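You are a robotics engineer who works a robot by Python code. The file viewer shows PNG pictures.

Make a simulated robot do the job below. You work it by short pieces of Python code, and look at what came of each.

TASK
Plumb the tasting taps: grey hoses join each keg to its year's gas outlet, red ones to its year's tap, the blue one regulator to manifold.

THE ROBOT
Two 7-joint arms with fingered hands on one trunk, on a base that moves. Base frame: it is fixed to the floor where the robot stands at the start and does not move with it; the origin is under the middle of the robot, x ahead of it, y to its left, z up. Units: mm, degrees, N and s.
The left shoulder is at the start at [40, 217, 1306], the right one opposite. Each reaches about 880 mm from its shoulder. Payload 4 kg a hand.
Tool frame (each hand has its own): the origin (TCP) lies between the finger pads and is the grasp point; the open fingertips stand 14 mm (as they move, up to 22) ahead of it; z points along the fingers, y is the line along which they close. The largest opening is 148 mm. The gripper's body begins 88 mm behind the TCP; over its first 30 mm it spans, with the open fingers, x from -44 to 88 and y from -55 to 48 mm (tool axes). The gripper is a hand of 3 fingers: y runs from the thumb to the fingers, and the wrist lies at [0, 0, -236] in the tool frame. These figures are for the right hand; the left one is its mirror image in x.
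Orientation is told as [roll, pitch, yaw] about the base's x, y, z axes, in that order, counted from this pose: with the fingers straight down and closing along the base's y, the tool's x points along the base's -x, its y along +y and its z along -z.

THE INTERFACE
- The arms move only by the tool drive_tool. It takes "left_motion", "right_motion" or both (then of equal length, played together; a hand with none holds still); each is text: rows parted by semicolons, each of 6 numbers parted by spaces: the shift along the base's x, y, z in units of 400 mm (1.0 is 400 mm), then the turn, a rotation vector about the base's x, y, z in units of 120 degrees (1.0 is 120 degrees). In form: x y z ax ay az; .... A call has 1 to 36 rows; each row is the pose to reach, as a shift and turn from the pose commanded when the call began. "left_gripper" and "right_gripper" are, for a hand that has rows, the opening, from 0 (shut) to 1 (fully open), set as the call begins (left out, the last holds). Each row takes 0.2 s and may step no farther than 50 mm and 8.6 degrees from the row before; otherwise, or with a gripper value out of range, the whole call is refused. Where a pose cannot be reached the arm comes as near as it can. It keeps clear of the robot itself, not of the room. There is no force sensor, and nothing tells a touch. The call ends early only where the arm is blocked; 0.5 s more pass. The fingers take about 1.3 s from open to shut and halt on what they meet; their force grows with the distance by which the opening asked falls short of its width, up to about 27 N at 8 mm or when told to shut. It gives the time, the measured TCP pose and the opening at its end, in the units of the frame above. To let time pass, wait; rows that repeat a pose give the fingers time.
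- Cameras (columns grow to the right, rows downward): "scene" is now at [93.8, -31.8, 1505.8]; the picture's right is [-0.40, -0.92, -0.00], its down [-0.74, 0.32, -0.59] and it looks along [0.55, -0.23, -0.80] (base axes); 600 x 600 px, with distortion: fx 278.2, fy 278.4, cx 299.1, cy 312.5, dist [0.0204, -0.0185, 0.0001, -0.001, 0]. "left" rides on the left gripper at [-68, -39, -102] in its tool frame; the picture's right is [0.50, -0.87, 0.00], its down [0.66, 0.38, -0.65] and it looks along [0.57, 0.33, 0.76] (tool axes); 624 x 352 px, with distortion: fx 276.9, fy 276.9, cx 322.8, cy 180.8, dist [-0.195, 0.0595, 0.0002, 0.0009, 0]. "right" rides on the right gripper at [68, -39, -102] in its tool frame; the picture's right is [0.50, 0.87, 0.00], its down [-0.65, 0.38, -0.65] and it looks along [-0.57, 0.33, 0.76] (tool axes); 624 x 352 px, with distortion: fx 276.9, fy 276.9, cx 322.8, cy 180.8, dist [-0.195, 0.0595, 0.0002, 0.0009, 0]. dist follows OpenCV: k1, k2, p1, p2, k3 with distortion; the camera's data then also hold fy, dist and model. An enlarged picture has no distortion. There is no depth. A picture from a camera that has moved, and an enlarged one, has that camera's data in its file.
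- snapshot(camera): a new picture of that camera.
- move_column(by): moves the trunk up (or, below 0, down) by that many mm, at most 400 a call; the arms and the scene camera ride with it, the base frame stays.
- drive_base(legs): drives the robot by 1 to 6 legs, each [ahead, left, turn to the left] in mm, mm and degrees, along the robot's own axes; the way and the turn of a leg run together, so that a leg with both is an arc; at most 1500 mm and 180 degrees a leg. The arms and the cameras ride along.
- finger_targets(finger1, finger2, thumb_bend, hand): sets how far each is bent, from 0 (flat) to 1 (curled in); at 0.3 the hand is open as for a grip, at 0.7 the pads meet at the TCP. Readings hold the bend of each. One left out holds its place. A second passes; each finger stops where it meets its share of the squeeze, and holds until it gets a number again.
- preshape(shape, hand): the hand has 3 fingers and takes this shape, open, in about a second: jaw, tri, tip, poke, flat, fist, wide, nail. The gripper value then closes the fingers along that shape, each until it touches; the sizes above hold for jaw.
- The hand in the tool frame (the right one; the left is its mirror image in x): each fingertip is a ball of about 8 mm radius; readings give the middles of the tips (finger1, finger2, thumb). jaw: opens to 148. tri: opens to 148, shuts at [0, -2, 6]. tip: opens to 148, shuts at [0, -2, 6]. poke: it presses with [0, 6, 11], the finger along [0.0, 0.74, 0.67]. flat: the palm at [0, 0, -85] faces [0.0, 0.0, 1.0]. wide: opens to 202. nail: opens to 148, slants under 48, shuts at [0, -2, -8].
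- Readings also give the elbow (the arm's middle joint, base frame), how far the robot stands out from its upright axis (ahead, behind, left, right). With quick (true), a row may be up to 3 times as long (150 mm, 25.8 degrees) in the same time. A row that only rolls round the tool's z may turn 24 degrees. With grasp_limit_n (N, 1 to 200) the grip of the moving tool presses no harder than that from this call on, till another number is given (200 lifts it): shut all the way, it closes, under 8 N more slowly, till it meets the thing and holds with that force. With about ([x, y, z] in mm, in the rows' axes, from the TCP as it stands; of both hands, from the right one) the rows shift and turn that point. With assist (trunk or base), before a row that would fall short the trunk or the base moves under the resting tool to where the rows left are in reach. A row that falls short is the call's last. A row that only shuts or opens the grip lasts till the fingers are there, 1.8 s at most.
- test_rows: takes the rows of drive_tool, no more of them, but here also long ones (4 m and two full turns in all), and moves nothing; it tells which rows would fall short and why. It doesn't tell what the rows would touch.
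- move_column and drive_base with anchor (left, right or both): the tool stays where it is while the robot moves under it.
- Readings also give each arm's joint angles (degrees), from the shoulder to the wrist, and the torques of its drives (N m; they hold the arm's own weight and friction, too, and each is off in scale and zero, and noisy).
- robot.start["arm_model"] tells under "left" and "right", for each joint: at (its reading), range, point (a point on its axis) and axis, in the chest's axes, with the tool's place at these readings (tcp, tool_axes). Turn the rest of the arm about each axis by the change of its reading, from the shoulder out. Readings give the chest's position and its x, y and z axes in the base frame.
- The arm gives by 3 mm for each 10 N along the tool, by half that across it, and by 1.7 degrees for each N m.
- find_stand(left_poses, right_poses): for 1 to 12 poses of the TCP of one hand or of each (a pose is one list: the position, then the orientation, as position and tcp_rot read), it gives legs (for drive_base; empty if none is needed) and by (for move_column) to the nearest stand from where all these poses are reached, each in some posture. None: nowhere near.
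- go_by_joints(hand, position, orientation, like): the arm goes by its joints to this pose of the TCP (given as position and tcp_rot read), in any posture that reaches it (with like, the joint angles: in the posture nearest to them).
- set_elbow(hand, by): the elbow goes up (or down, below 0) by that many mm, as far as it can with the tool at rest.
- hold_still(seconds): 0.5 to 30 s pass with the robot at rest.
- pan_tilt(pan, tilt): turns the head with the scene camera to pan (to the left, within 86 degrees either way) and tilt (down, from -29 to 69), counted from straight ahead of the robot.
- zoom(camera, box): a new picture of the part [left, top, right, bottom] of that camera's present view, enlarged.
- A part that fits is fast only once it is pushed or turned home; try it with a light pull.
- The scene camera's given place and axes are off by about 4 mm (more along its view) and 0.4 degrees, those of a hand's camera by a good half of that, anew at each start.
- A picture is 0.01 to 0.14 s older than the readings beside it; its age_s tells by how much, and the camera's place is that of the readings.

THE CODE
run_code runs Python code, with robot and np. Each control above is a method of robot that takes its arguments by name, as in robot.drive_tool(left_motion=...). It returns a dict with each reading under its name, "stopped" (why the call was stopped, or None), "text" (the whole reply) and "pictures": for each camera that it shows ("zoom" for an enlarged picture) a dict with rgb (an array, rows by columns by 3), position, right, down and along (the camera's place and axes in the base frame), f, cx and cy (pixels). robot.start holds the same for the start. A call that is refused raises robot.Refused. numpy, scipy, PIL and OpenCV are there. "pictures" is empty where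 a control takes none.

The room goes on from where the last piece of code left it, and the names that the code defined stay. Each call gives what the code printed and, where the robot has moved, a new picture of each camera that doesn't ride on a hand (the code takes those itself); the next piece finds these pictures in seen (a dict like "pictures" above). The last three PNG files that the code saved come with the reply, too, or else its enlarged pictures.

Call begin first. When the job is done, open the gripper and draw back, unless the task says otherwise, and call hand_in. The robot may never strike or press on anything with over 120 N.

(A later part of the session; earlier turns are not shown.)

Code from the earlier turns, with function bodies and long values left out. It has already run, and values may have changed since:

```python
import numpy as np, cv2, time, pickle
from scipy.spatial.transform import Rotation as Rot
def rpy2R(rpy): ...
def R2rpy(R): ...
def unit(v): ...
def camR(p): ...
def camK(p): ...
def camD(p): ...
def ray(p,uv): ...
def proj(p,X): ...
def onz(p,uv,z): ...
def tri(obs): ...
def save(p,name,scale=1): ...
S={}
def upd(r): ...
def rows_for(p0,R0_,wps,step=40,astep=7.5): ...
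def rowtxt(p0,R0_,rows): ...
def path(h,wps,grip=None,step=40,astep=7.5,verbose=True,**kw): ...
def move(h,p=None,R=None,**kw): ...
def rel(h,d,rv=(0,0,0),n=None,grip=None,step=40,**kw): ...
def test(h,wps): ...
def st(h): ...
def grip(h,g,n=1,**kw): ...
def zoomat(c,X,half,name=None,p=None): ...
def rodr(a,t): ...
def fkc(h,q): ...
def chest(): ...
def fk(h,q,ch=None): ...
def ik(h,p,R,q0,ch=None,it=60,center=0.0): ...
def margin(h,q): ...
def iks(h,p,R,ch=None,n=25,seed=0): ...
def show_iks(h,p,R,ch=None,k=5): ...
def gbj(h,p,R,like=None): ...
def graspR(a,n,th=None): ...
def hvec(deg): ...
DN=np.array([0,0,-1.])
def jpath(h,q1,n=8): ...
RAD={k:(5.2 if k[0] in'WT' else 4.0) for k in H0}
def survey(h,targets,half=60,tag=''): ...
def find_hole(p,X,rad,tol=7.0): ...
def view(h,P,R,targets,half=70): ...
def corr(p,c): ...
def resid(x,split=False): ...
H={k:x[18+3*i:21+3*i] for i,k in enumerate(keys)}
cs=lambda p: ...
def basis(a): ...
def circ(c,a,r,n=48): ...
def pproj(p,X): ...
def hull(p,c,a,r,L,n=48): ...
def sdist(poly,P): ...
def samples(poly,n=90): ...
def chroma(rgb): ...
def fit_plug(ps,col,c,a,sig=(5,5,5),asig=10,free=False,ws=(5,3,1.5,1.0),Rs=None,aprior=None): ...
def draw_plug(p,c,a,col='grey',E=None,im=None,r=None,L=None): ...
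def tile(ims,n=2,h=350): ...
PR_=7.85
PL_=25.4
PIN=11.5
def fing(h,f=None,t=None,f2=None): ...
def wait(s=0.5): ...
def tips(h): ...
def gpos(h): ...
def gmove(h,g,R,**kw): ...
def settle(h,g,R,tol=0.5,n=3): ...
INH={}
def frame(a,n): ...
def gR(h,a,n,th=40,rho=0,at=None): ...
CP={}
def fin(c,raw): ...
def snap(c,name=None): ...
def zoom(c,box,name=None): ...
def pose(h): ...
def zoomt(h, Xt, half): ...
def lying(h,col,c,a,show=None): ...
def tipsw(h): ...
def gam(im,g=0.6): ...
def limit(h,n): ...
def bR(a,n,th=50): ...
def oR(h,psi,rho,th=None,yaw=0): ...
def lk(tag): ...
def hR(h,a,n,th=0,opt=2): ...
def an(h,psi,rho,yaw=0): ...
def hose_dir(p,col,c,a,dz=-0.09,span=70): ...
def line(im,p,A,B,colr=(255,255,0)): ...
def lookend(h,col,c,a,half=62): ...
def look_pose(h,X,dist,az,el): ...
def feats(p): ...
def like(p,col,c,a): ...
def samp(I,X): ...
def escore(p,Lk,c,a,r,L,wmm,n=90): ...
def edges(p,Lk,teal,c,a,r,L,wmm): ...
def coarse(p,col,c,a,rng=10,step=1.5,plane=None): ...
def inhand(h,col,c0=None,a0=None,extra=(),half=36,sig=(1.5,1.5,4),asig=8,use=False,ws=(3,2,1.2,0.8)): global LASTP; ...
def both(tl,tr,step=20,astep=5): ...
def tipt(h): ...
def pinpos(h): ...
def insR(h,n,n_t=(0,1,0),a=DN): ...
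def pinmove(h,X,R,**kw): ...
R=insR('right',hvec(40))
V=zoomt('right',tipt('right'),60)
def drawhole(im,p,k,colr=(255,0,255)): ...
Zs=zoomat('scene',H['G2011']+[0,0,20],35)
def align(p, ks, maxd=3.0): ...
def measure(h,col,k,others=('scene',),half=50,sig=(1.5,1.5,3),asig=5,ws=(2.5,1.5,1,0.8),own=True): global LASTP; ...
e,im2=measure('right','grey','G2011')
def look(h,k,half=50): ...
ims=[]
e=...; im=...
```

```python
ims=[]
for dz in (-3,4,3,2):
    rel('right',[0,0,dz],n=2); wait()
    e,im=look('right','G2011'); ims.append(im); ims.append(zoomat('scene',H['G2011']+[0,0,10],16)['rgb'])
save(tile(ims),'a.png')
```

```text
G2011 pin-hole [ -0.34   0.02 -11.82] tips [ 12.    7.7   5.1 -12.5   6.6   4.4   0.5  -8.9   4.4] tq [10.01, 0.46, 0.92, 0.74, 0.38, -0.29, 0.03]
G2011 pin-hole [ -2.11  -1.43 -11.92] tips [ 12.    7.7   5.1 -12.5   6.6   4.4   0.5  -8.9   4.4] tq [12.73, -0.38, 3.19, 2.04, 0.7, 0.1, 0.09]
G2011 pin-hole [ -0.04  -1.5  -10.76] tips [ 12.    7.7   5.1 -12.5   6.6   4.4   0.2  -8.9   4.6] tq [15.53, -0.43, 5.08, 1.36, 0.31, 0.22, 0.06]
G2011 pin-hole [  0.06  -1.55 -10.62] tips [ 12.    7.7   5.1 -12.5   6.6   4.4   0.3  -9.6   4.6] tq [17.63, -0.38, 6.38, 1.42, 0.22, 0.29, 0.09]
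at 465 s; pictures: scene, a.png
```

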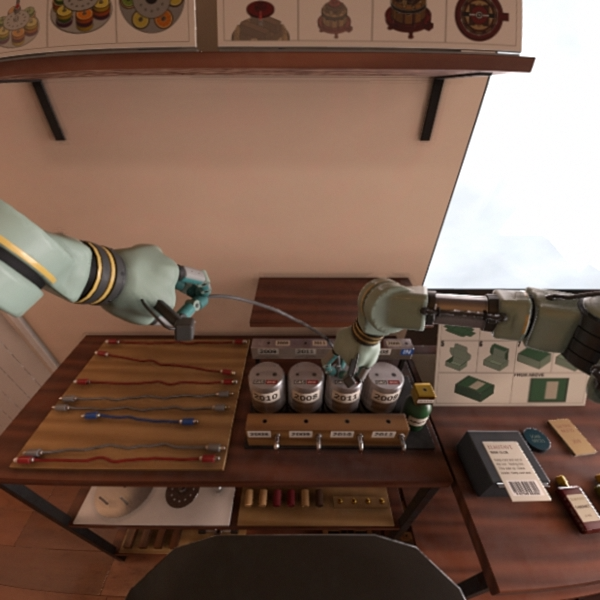

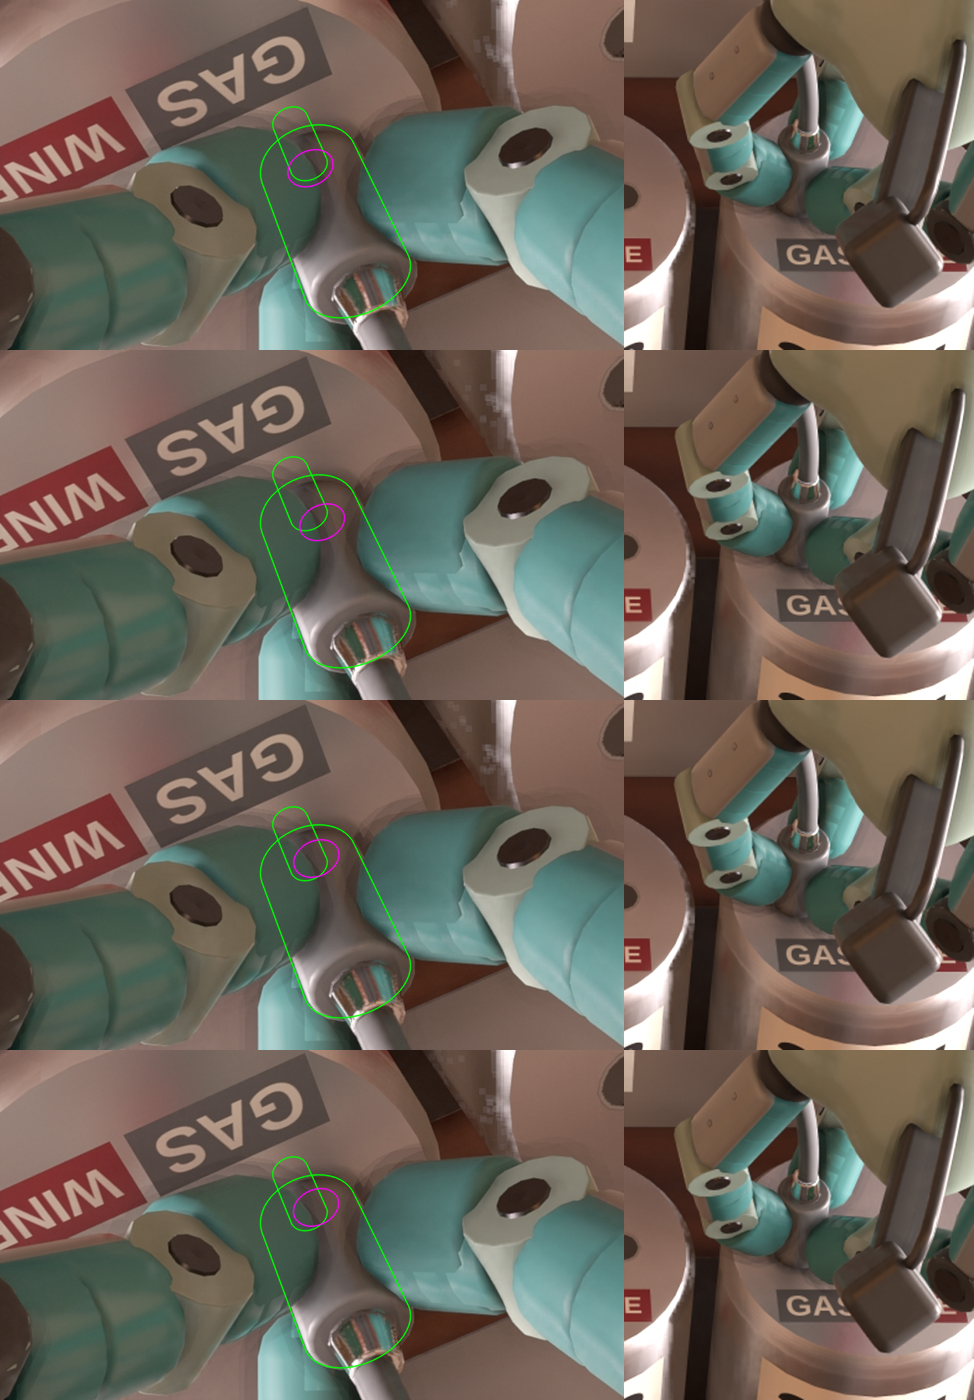

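```python
ims=[]
for dz in (2,2):
    rel('right',[0,0,dz],n=2); wait()
    e,im=look('right','G2011'); ims.append(im); ims.append(zoomat('scene',H['G2011']+[0,0,10],16)['rgb'])
save(tile(ims),'a.png')
```

```text
G2011 pin-hole [ -2.58  -1.44 -11.43] tips [ 12.    7.7   5.1 -12.5   6.6   4.4   0.3  -9.6   4.6] tq [19.93, 0.47, 8.28, 2.36, 0.4, 0.5, 0.07]
G2011 pin-hole [ -2.39  -1.32 -11.32] tips [ 12.    7.7   5.1 -12.5   6.6   4.4   0.3  -9.6   4.6] tq [20.98, -0.04, 9.04, 1.29, -0.06, 0.46, 0.05]
at 468 s; pictures: scene, a.png
```

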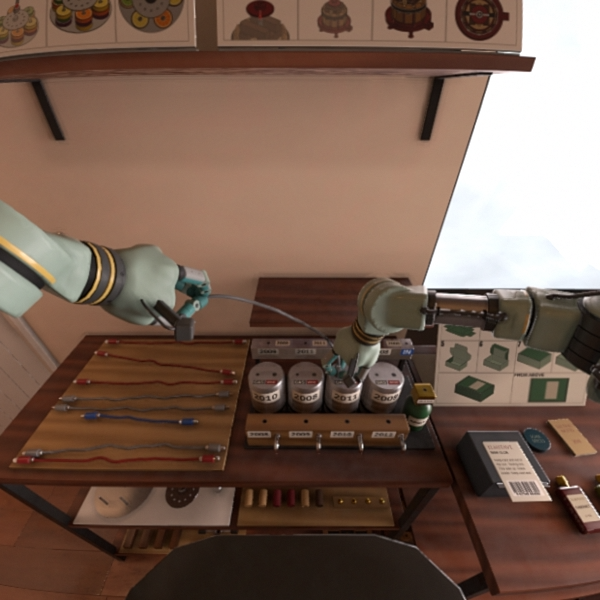

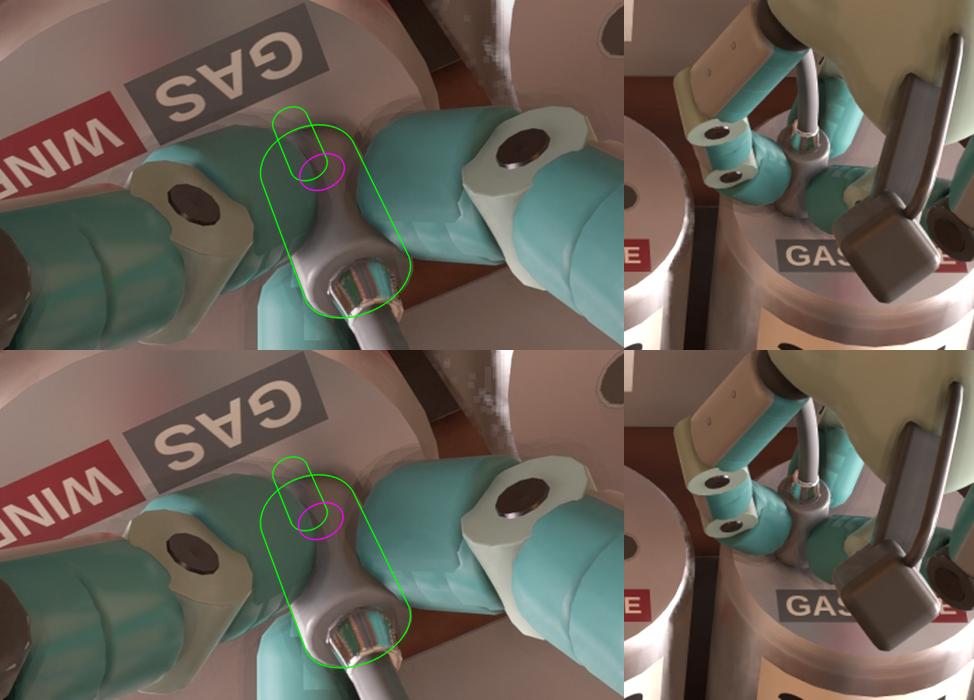

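```python
rel('right',[0,0,-4],n=2); grip('right',0.27,2); wait()
n=hvec(40); rel('right',-n*45+[0,0,15],step=10); rel('right',-n*50+[0,-30,60],step=20); wait()
def seated(k,col,cam,half=30,p=None):
    c=H[k]+[0,0,PL_/2]; Z=zoomat(cam,c,half if cam!='scene' else 17); align(Z,H.keys())
    return Z,draw_plug(Z,c,DN,col,im=gam(Z['rgb'],0.8))
Za,ia=seated('G2011','grey','right'); Zb,ib=seated('G2011','grey','scene')
Zl=zoomat('scene',gpos('left'),50)
save(tile([ia,ib,Zl['rgb'],snap('left')['rgb']]),'a.png')
```

```text
at 475 s; pictures: scene, a.png
```

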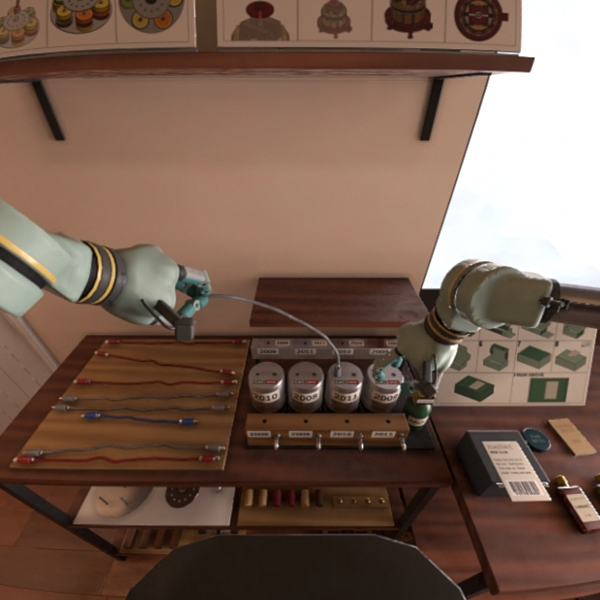

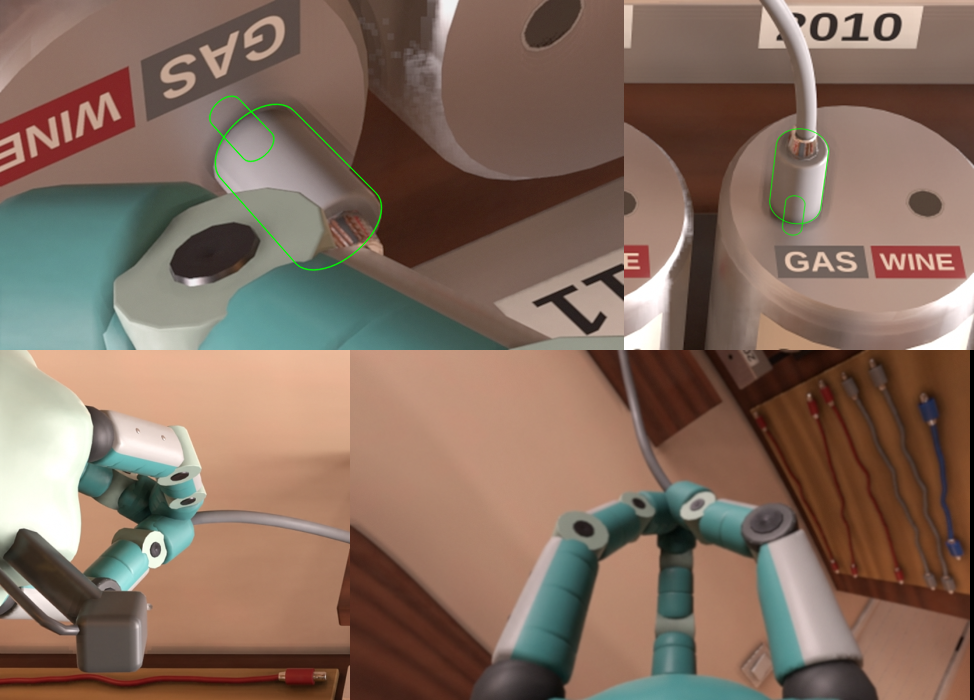

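```python
INH['left']=(np.array([25,-25,4.]),unit([0.7,-0.7,0]))
R=insR('left',hvec(-25),n_t=(0,0,1))
print(test('left',[(np.array([500,-440,1200]),R)]))
move('left',[500,-440,1200],R,step=15,astep=5); wait(); st('left')
X=pose('left')[0]+[0,0,-35]
P,R_=look_pose('right',X,400,80,15); print(P,R2rpy(R_)); print(test('right',[(P,R_)]))
Zs=zoomat('scene',X,45); p=snap('right')
save(tile([Zs['rgb'],p['rgb'],snap('left')['rgb']],2,500),'a.png')
```

```text
left hand would fall short: row 1 (row 1: joint 4 at its end (1 is at the shoulder); short by 95.0 mm and 41.0 degrees; another posture of the arm reaches the last pose; with assist the robot looks for a place from which the rows are in reach)
left fingertips at the last pose, as now bent (base frame): [[503.0, -438.0, 1202.0], [507.0, -437.0, 1195.0], [503.0, -444.0, 1198.0]]
left at [ 475.3 -382.7 1271.2] rpy [  57.8  -15.5 -107.5] err [-24.7  57.3  71.2] 41.1 gap 0.1
left [ 475.3 -382.7 1270.9] [  57.8  -15.5 -107.5] gap 0.1 q [107.9, 55.1, -88.9, 144.6, 75.5, -80.2, 115.9] elbow [263.6, -9.8, 1381.7]
[ 429.4  -643.04 1299.4 ] [ 18.77 -29.14  45.08]
every row is in reach
right fingertips at the last pose, as now bent (base frame): [[403.0, -645.0, 1288.0], [433.0, -615.0, 1312.0], [451.0, -653.0, 1288.0]]
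at 477 s; pictures: scene, a.png
```

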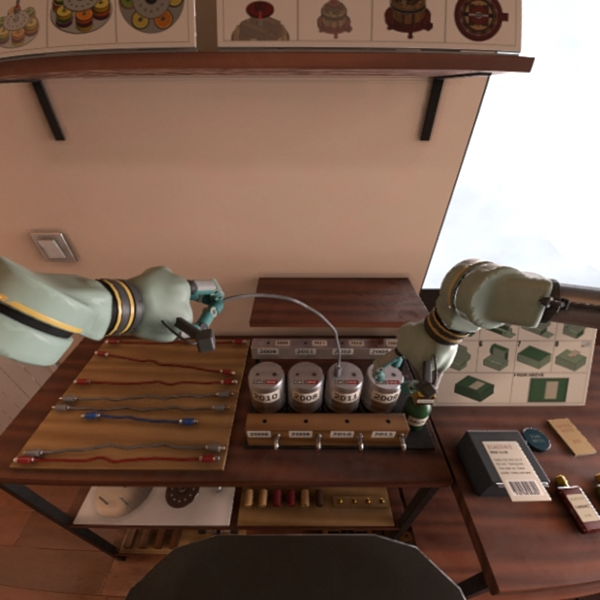

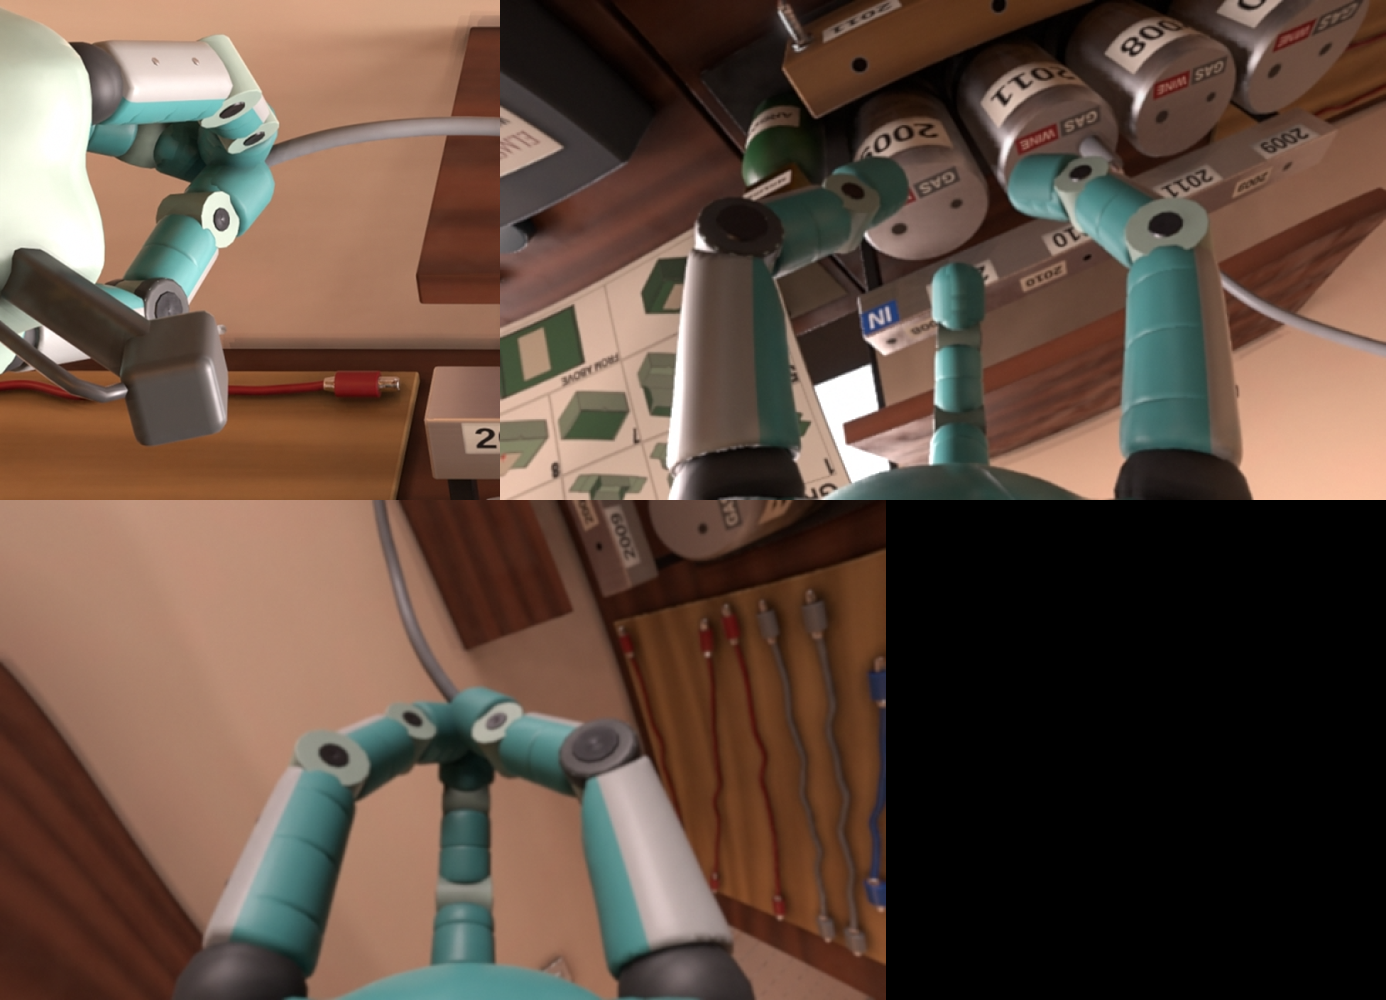

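```python
def safe(h,wps):
    t=test(h,wps)
    if not t.startswith('every row'): raise RuntimeError(t)
upd(robot.drive_base(legs=[[-110,0,0]],anchor='left')); print(S['robot x, y, heading']); st('left'); st('right')
wp=[(np.array([520,-440,1200]),R)]; safe('left',wp); path('left',wp,step=15,astep=5); wait(); st('left')
X=pose('left')[0]+[0,0,-35]
P,R_=look_pose('right',X,380,70,12); print(P,R2rpy(R_)); safe('right',[(P,R_)])
move('right',P,R_,grip=0.8); wait(); st('right')
Zs=zoomat('scene',X,40); p=snap('right'); Vr=zoomat('right',X+[0,0,15],40,p=p)
save(tile([Zs['rgb'],Vr['rgb'],snap('left')['rgb']],2,500),'a.png')
```

```text
[-117.0, -506.5, -0.6]
left [ 474.  -382.  1270.5] [  57.7  -15.5 -107.5] gap 0.1 q [101.6, 49.9, -87.7, 122.2, 72.8, -67.4, 95.9] elbow [181.5, -33.8, 1360.1]
right [ 347.1 -702.5 1103.9] [ 17.5   1.5 -49.6] gap 39.5 q [100.1, 52.6, -98.6, 121.7, 111.4, -83.0, 52.7] elbow [158.8, -997.2, 1349.9]
left at [ 518.4 -440.4 1200.2] rpy [  90.1  -45.1 -115.2] err [-1.6 -0.4  0.2] 0.2 gap 0.1
left [ 518.5 -440.6 1199.9] [  90.2  -45.1 -115.2] gap 0.1 q [58.2, 38.9, -68.3, 117.7, 3.4, -56.8, 135.2] elbow [191.7, -85.7, 1157.5]
[ 433.77 -673.41 1210.32] [ 20.79 -31.58  34.06]
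right at [ 432.6 -672.9 1209.7] rpy [ 20.8 -31.7  34. ] err [-1.17  0.51 -0.62] 0.1 gap 116.6
right [ 432.9 -672.5 1209.4] [ 20.8 -31.6  34. ] gap 116.6 q [89.9, 48.8, -72.5, 97.1, 130.9, -86.1, -57.3] elbow [176.6, -983.3, 1319.6]
at 488 s; pictures: scene, a.png
```

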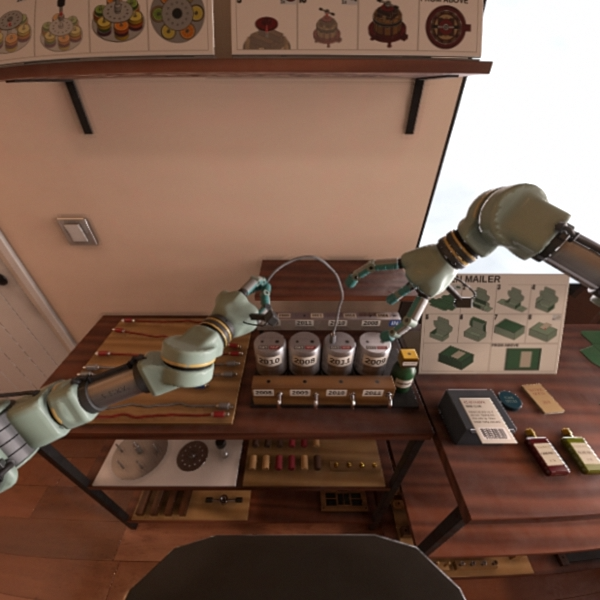

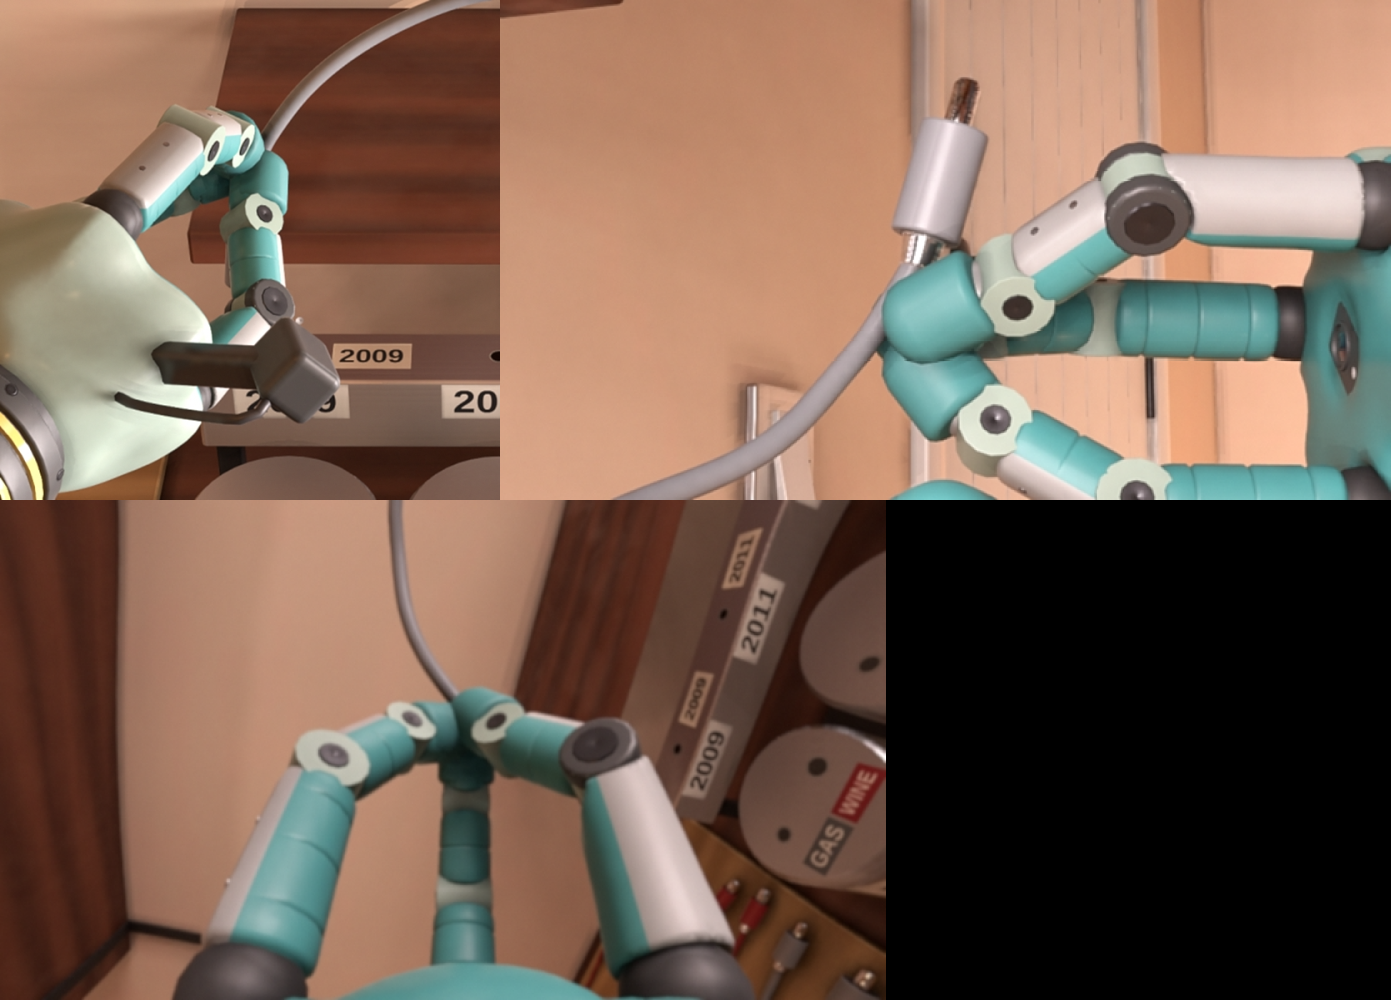

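```python
def locate(h,col,ps,rng=10,sig=(4,4,4),asig=15):
    P,R_=pose(h); ct,at=INH[h]; c=P+R_@ct; a=R_@at
    best=None
    for p in ps[:1]:
        u=unit(np.cross(a,unit(c-p['position']))); v=unit(c-p['position'])
        for da in (-24,-12,0,12,24):
            aa=Rot.from_rotvec(v*np.radians(da)).as_matrix()@a; cc=coarse(p,col,c,aa,rng,2.0)
            sc=escore(p,like(p,col,cc,aa)[0],cc,aa,PR_,PL_,1.2,48)[3].max(1).sum()
            if best is None or sc>best[0]: best=(sc,cc,aa)
    _,c,a=best
    f=fit_plug(ps[:1],col,c,a,sig=sig,asig=asig,ws=(2.5,1.5,1))
    if len(ps)>1:
        c,a=f['c'],f['a']; v=unit(c-ps[0]['position']); p=ps[1]; best=None
        for dd in np.arange(-12,12.1,1.5):
            for da in (-20,-10,0,10,20):
                aa=unit(a+v*np.radians(da)); cc=c+v*dd
                sc=escore(p,like(p,col,cc,aa)[0],cc,aa,PR_,PL_,1.2,48)[3].max(1).sum()
                if best is None or sc>best[0]: best=(sc,cc,aa)
        f=fit_plug(ps,col,best[1],best[2],sig=sig,asig=asig,ws=(2.5,1.5,1))
    INH[h]=(R_.T@(f['c']-P),R_.T@f['a']); print(h,'c',f['c'],'a',f['a'],'tool',INH[h][0],INH[h][1],f['info'])
    return [draw_plug(p,f['c'],f['a'],col,E) for p,E in zip(ps,f['E'])]
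snap('left'); ims=locate('left','grey',[Vr])
Rh=frame(DN,hvec(-10))@frame([0.7,-0.7,0],[0,0,1]).T
tgt=H['M2011']+[-35,0,85]
X=tgt+[0,0,-35]; P,R_=look_pose('right',X,380,80,18)
safe('left',[(tgt,Rh)]); safe('right',[(P,R_)])
both((tgt,Rh),(P,R_),step=15); wait(1); snap('left')
p=snap('right'); Vr=zoomat('right',X+[0,0,5],40,p=p); ims+=locate('left','grey',[Vr])
ims+=[p['rgb'],zoomat('scene',X,45)['rgb']]
save(tile(ims),'a.png')
```

```text
left c [ 519.89 -440.14 1163.97] a [-0.31 -0.06 -0.95] tool [ 25.43 -25.73   2.39] [ 0.54 -0.8  -0.26] [(65, 0.05)]
left at [ 584.4 -537.8 1120. ] err [ 2.1  -1.19  1.37] 0.3 q [ 52.  12. -68.  90. -13. -68. 142.] elbow [ 220. -249. 1094.]
right at [ 540.8 -775.  1154.5] err [ 0.46 -0.41 -0.19] 0.4 q [  89.   33.  -71.   43.  141. -111.  -93.] elbow [ 238. -900. 1315.]
left c [ 582.02 -536.72 1083.07] a [-0.45 -0.17 -0.88] tool [ 24.74 -25.06  -0.89] [ 0.44 -0.8  -0.41] [(64, 0.14)]
at 493 s; pictures: scene, a.png
```

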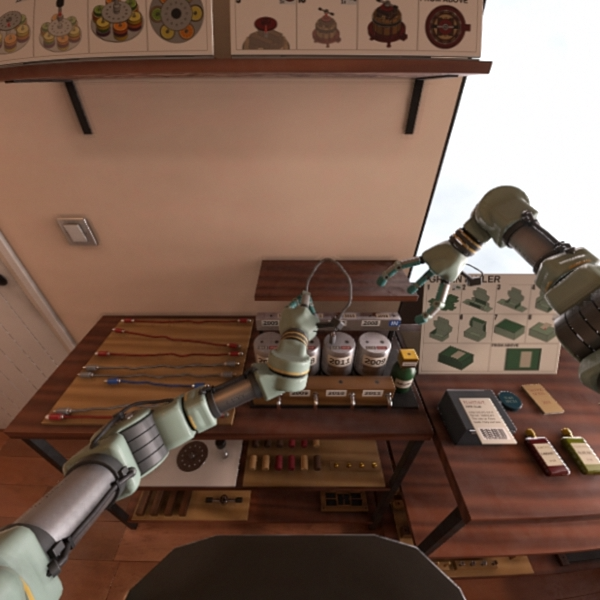

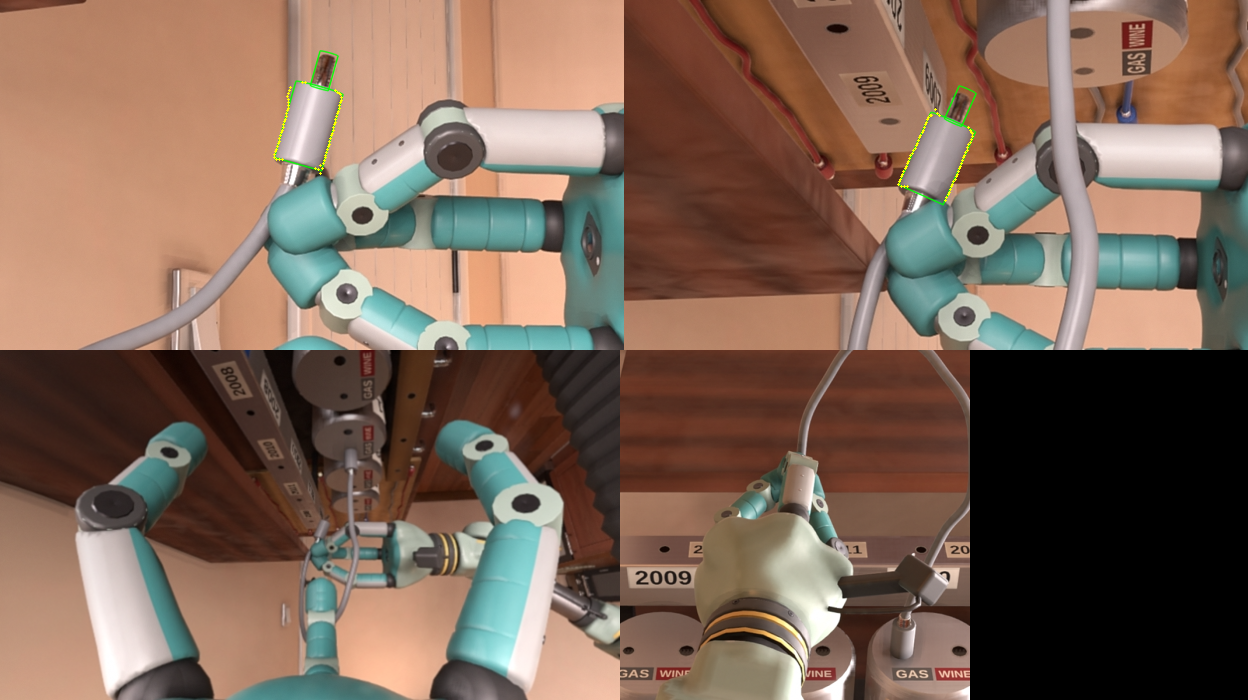

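```python
A1=zoomat('scene',[625,-400,1085],20); A2=zoomat('scene',[620,-850,1085],20)
p=snap('right'); A3=zoomat('right',[622,-560,1080],60,p=p); align(A3,H.keys())
A0=zoomat('scene',[600,-620,1050],75); print(align(A0,H.keys(),6))
grip('right',0.088,2); wait(); print(tips('right')); A4=zoom('right',[130,60,500,270])
save(tile([A1['rgb'],A2['rgb']],2,600),'a.png'); save(tile([A3['rgb'],A4['rgb']],1,700),'b.png')
```

```text
(array([-0.25, -0.04, -0.3 ]), 12)
[[ 13.4   6.2   6.3]
 [-12.3   6.6   5.6]
 [  0.4 -14.9   6.6]]
at 496 s; pictures: scene, a.png, b.png
```

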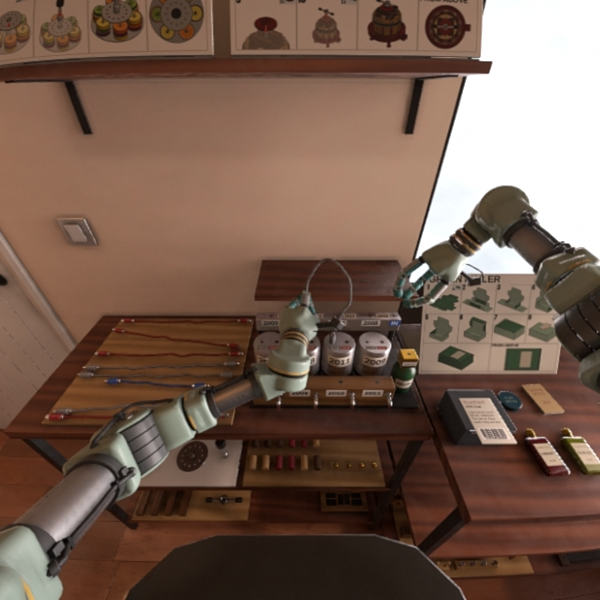

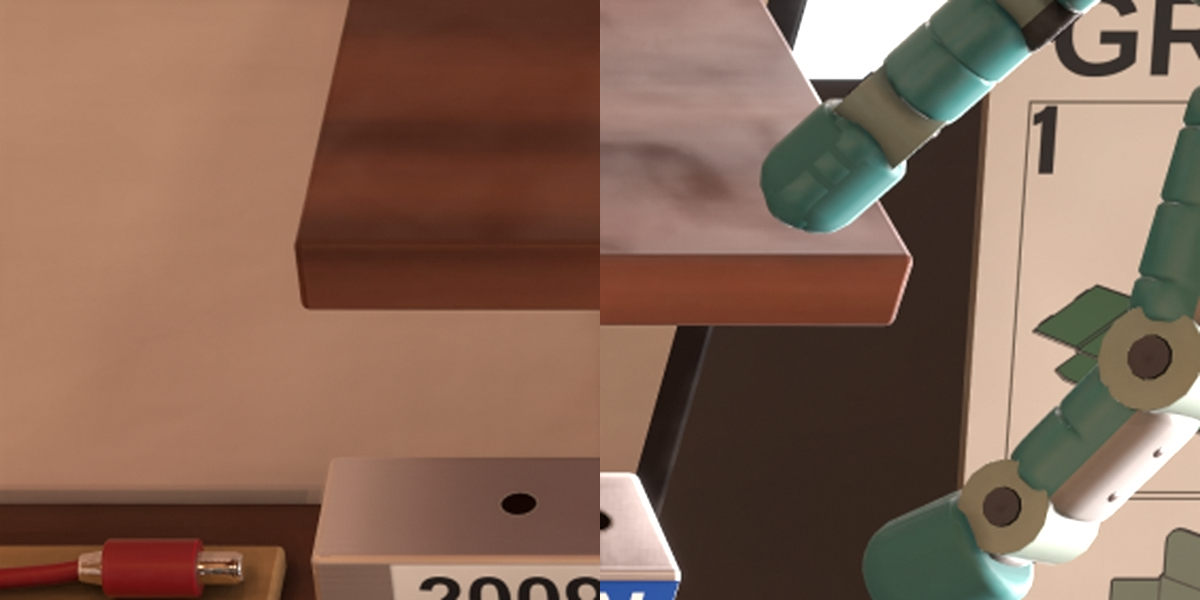

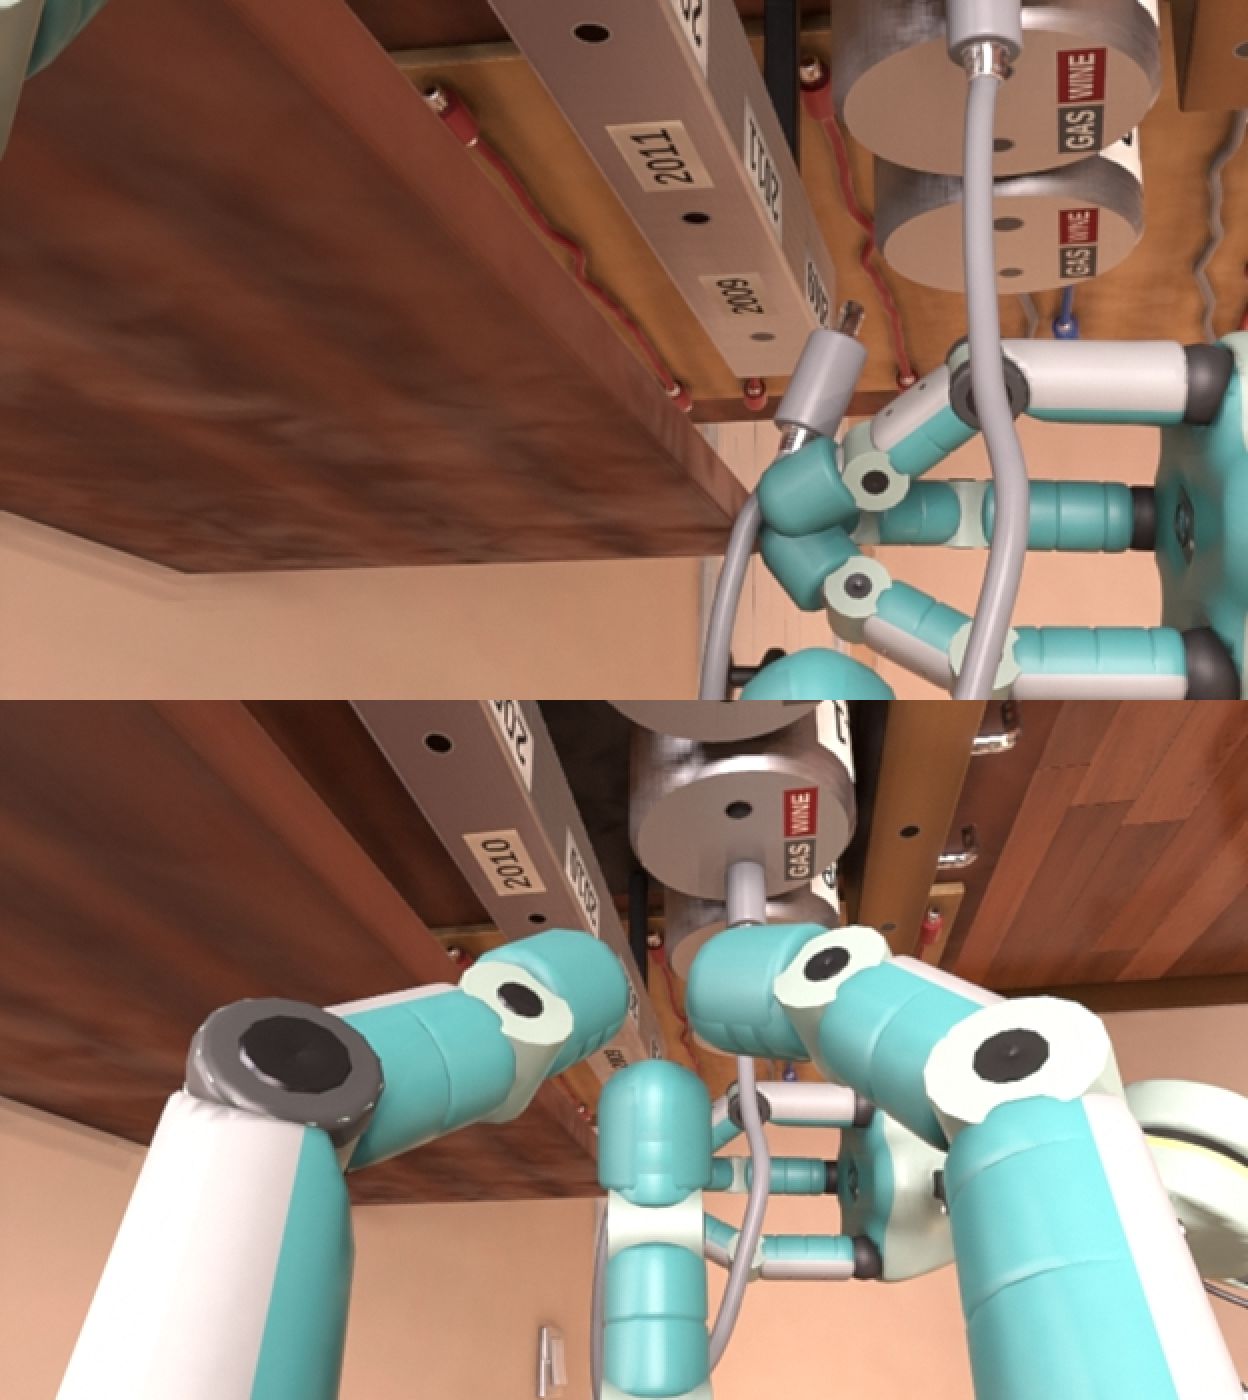

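```python
align(A1,H.keys(),6)
def plane2(pa,uva,pb,uvb):
    o,d1=ray(pa,uva);_,d2=ray(pb,uvb);return o,unit(np.cross(d1,d2))
def onplane(p,uv,pl):
    o,d=ray(p,uv);return o+d*((pl[0]-o)@pl[1])/(d@pl[1])
plb=plane2(A1,(310,309),A2,(285,325)); plt_=plane2(A1,(300,243),A2,(305,256))
print('bottom',onplane(A3,(172.5,0),plb),onplane(A3,(345,203),plb))
print('top',onplane(A3,(160,55),plt_),onplane(A3,(350,248),plt_))
P,R_=A4['tcp']
for nm,uv,rad in [('f1 knuckle',(1012/2,(1053-700)/2),unit([.866,.5,0])),('f1 distal',(828/2,(963-700)/2),unit([.866,.5,0])),('th knuckle',(297/2,(1053-700)/2),np.array([0,-1.,0])),('th distal',(519/2,(999-700)/2),np.array([0,-1.,0]))]:
    nn=np.cross([0,0,1],rad); nn*=np.sign(nn@[68,-39,0])
    X=R_.T@(onplane(A4,uv,(P+R_@nn*9.5,R_@nn))-P); print(nm,'r',X@rad,'z',X[2])
```

```text
bottom [ 620.72 -720.3  1080.02] [ 618.56 -532.77 1084.7 ]
top [ 626.97 -713.06 1093.17] [ 630.41 -474.9  1094.2 ]
f1 knuckle r 45.86238059240814 z -38.49736927267476
f1 distal r 31.341773197903724 z -9.09204480493569
th knuckle r 46.969573320079775 z -38.78504589244155
th distal r 26.626634628754065 z -13.83421722920138
at 496 s; pictures: none, as the robot has not moved
```

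```python
im=cv2.resize(gam(A3['rgb'],0.7),None,fx=2,fy=2,interpolation=cv2.INTER_CUBIC); A3b=dict(A3); A3b['f']=A3['f']*2; A3b['cx']=A3['cx']*2+.5; A3b['cy']=A3['cy']*2+.5
def zat(pl,x,y): return pl[0][2]-((x-pl[0][0])*pl[1][0]+(y-pl[0][1])*pl[1][1])/pl[1][2]
for x,colr in ((620,(255,255,0)),(626,(0,255,0)),(632,(0,255,255))):
    for pl in (plb,plt_):
        A_=[x,-760,zat(pl,x,-760)];B_=[x,-400,zat(pl,x,-400)]; print(A_,B_)
        for s in np.arange(0,1,0.04):
            q=pproj(A3b,np.array(A_)*(1-s)+np.array(B_)*s)[0]; cv2.circle(im,(int(q[0]),int(q[1])),2,colr,-1)
save(im,'a.png')
```

```text
[620, -760, np.float64(1079.8832329182835)] [620, -400, np.float64(1085.8710298748017)]
[620, -760, np.float64(1097.358708902953)] [620, -400, np.float64(1102.5308689527394)]
[626, -760, np.float64(1075.5376778024568)] [626, -400, np.float64(1081.525474758975)]
[626, -760, np.float64(1093.1765302243732)] [626, -400, np.float64(1098.3486902741597)]
[632, -760, np.float64(1071.1921226866298)] [632, -400, np.float64(1077.179919643148)]
[632, -760, np.float64(1088.9943515457935)] [632, -400, np.float64(1094.16651159558)]
at 496 s; pictures: a.png
```

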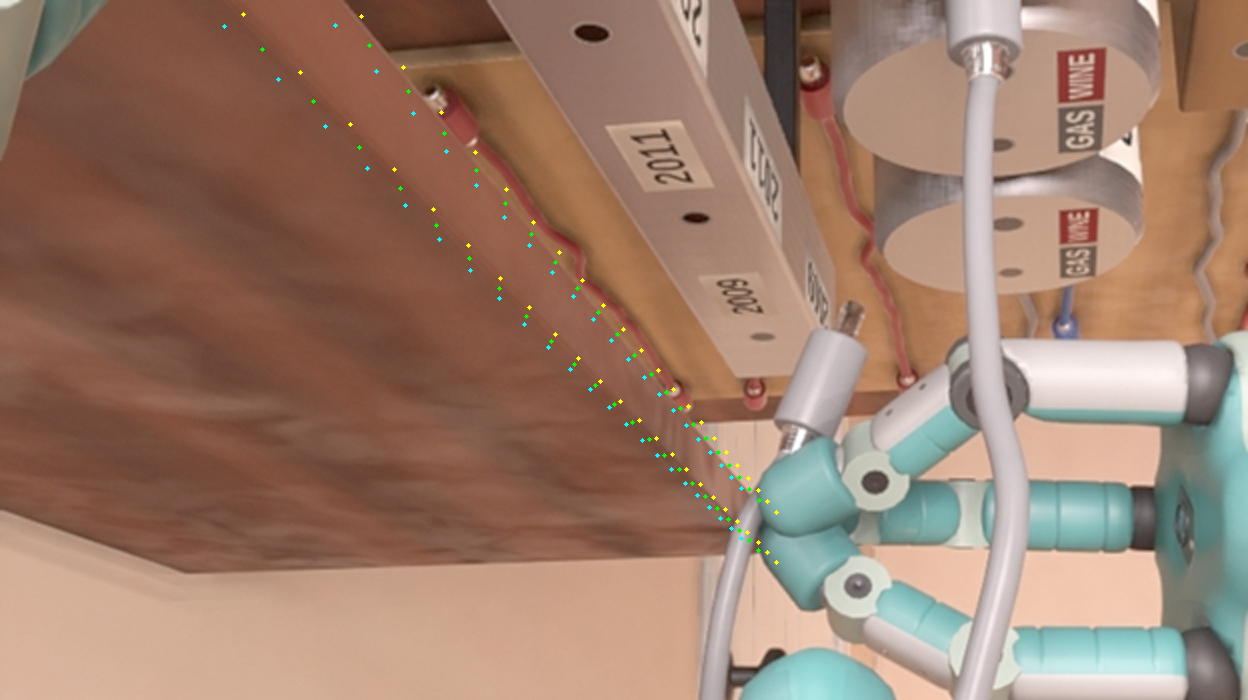

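```python
Rl4=rpy2R([45,-5,-125])
wp=[(np.array([520,-490,1190]),frame(DN,hvec(-30))@frame([0.7,-0.7,0],[0,0,1]).T),(np.array([400,-420,1250]),Rl4)]
safe('left',wp); 
wr=[(np.array([430,-780,1170]),rpy2R([35,-25,20]))]; safe('right',wr); path('right',wr,grip=0.9)
path('left',wp,step=15,astep=5); wait(); st('left'); st('right')
Zs=zoomat('scene',[470,-520,1170],90); p=snap('right'); Vr=zoomat('right',[470,-520,1170],110,p=p)
save(tile([Zs['rgb'],Vr['rgb']],2,600),'a.png')
```

```text
right at [ 430.3 -778.9 1169. ] rpy [ 34.5 -24.8  20.2] err [ 0.3  1.1 -1. ] 0.5 gap 133.4
left at [ 399.6 -422.1 1248.3] rpy [  45.4   -5.  -125.1] err [-0.4 -2.1 -1.7] 0.4 gap 0.1
left [ 399.4 -422.2 1248. ] [  45.3   -5.1 -125.2] gap 0.1 q [121.4, 45.7, -107.9, 125.6, 91.1, -55.9, 73.3] elbow [169.7, -52.3, 1443.5]
right [ 429.8 -778.7 1169.3] [ 34.8 -24.8  20. ] gap 133.8 q [83.9, 57.8, -72.5, 84.5, 146.1, -91.3, -66.3] elbow [134.6, -1018.7, 1293.7]
at 504 s; pictures: scene, a.png
```

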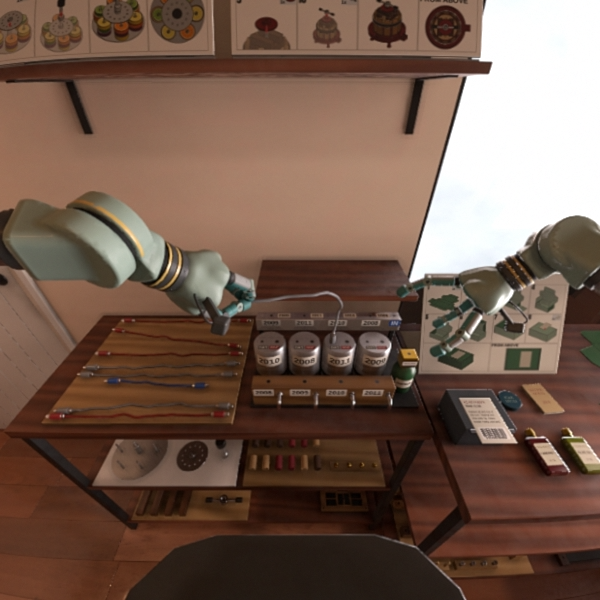

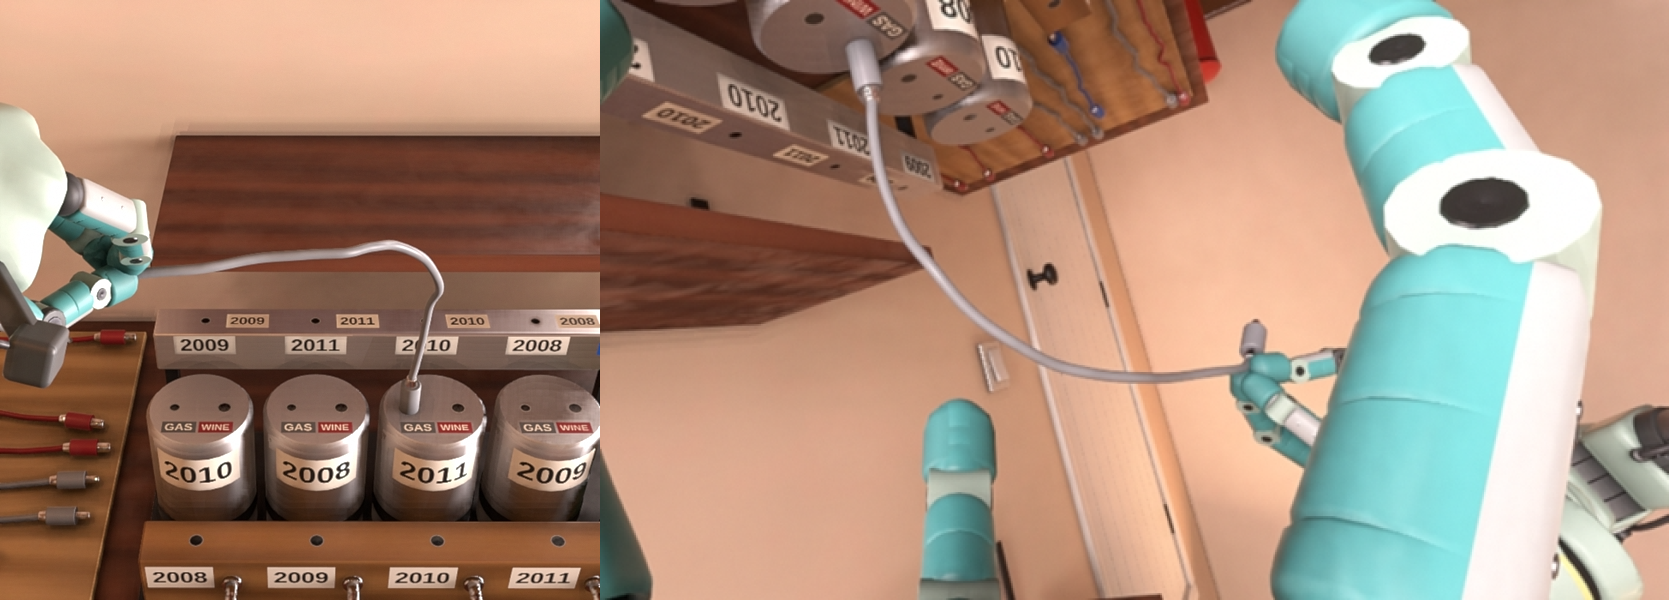

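```python
def dense(pl,n=12):
    pl=np.array(pl,float); return np.vstack([np.linspace(a,b,n,endpoint=False) for a,b in zip(pl[:-1],pl[1:])]+[pl[-1:]])
def curve(pa,la,pb,lb):
    lb=dense(lb); out=[]
    for uv in la:
        r=[tri([(pa,uv),(pb,q)]) for q in lb]; i=int(np.argmin([x[1][0] for x in r])); out.append(r[i][0]); print(r[i][0],round(r[i][1][0],1),i)
    return np.array(out)
lb=[((x-600)/1.714,y/1.714) for x,y in [(872,100),(878,160),(900,230),(940,285),(990,330),(1050,363),(1120,376),(1180,375),(1235,370)]]
la=[(413,378),(425,330),(438,288),(425,260),(390,245),(350,253),(290,258),(230,264),(155,273)]
Cv=curve(Vr,lb,Zs,la); print(np.cumsum(np.linalg.norm(np.diff(Cv,axis=0),axis=1)))
```

```text
[ 536.16 -610.55 1041.  ] 0.5 0
[ 538.6  -615.1  1075.88] 0.5 9
[ 533.49 -619.56 1117.63] 0.1 20
[ 521.46 -614.29 1149.94] 0.1 29
[ 508.65 -597.2  1177.22] 0.1 40
[ 488.39 -578.28 1200.17] 0.8 48
[ 459.61 -562.26 1216.02] 0.0 54
[ 437.8  -516.67 1225.56] 0.1 71
[ 414.3  -452.99 1234.7 ] 0.0 92
[ 35.27  77.56 112.44 147.09 183.07 219.62 271.06 339.55]
at 504 s; pictures: none, as the robot has not moved
```

```python
Q=np.array([488,-578,1200.]); t=unit([-0.68,0.52,0.42]); n=unit([0.6,0.8,-0.12]); n=unit(n-t*(n@t))
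yv=unit(np.cross(t,n)); yv*=np.sign(yv[2]); R=np.array([np.cross(yv,n),yv,n]).T; print(R2rpy(R),R)
wp=[(Q-n*60,R),(Q+n*24,R)]; safe('right',wp)
path('right',wp[:1],grip=0.6); wait(); ims=[snap('right')['rgb']]
path('right',wp[1:],step=15); wait(); ims.append(snap('right')['rgb'])
grip('right',0.0,3); wait(); ims.append(snap('right')['rgb']); ims.append(zoomat('scene',Q,70)['rgb']); st('right')
save(tile(ims),'a.png')
```

```text
[ 83.62  26.13 -37.41] [[-0.71  0.42  0.56]
 [ 0.55 -0.18  0.82]
 [ 0.44  0.89 -0.1 ]]
right at [ 453.2 -627.1 1209.2] rpy [ 83.5  25.8 -37.1] err [-0.91  0.05  3.21] 0.5 gap 89.0
right at [ 501.  -558.  1196.5] rpy [ 83.5  26.  -37.6] err [-0.55  0.34 -1.1 ] 0.2 gap 89.0
right [ 500.9 -558.3 1196.6] [ 83.6  26.  -37.5] gap 0.0 q [80.9, 45.7, -92.6, 103.2, 131.7, 3.2, -25.5] elbow [190.7, -965.6, 1261.0]
at 515 s; pictures: scene, a.png
```

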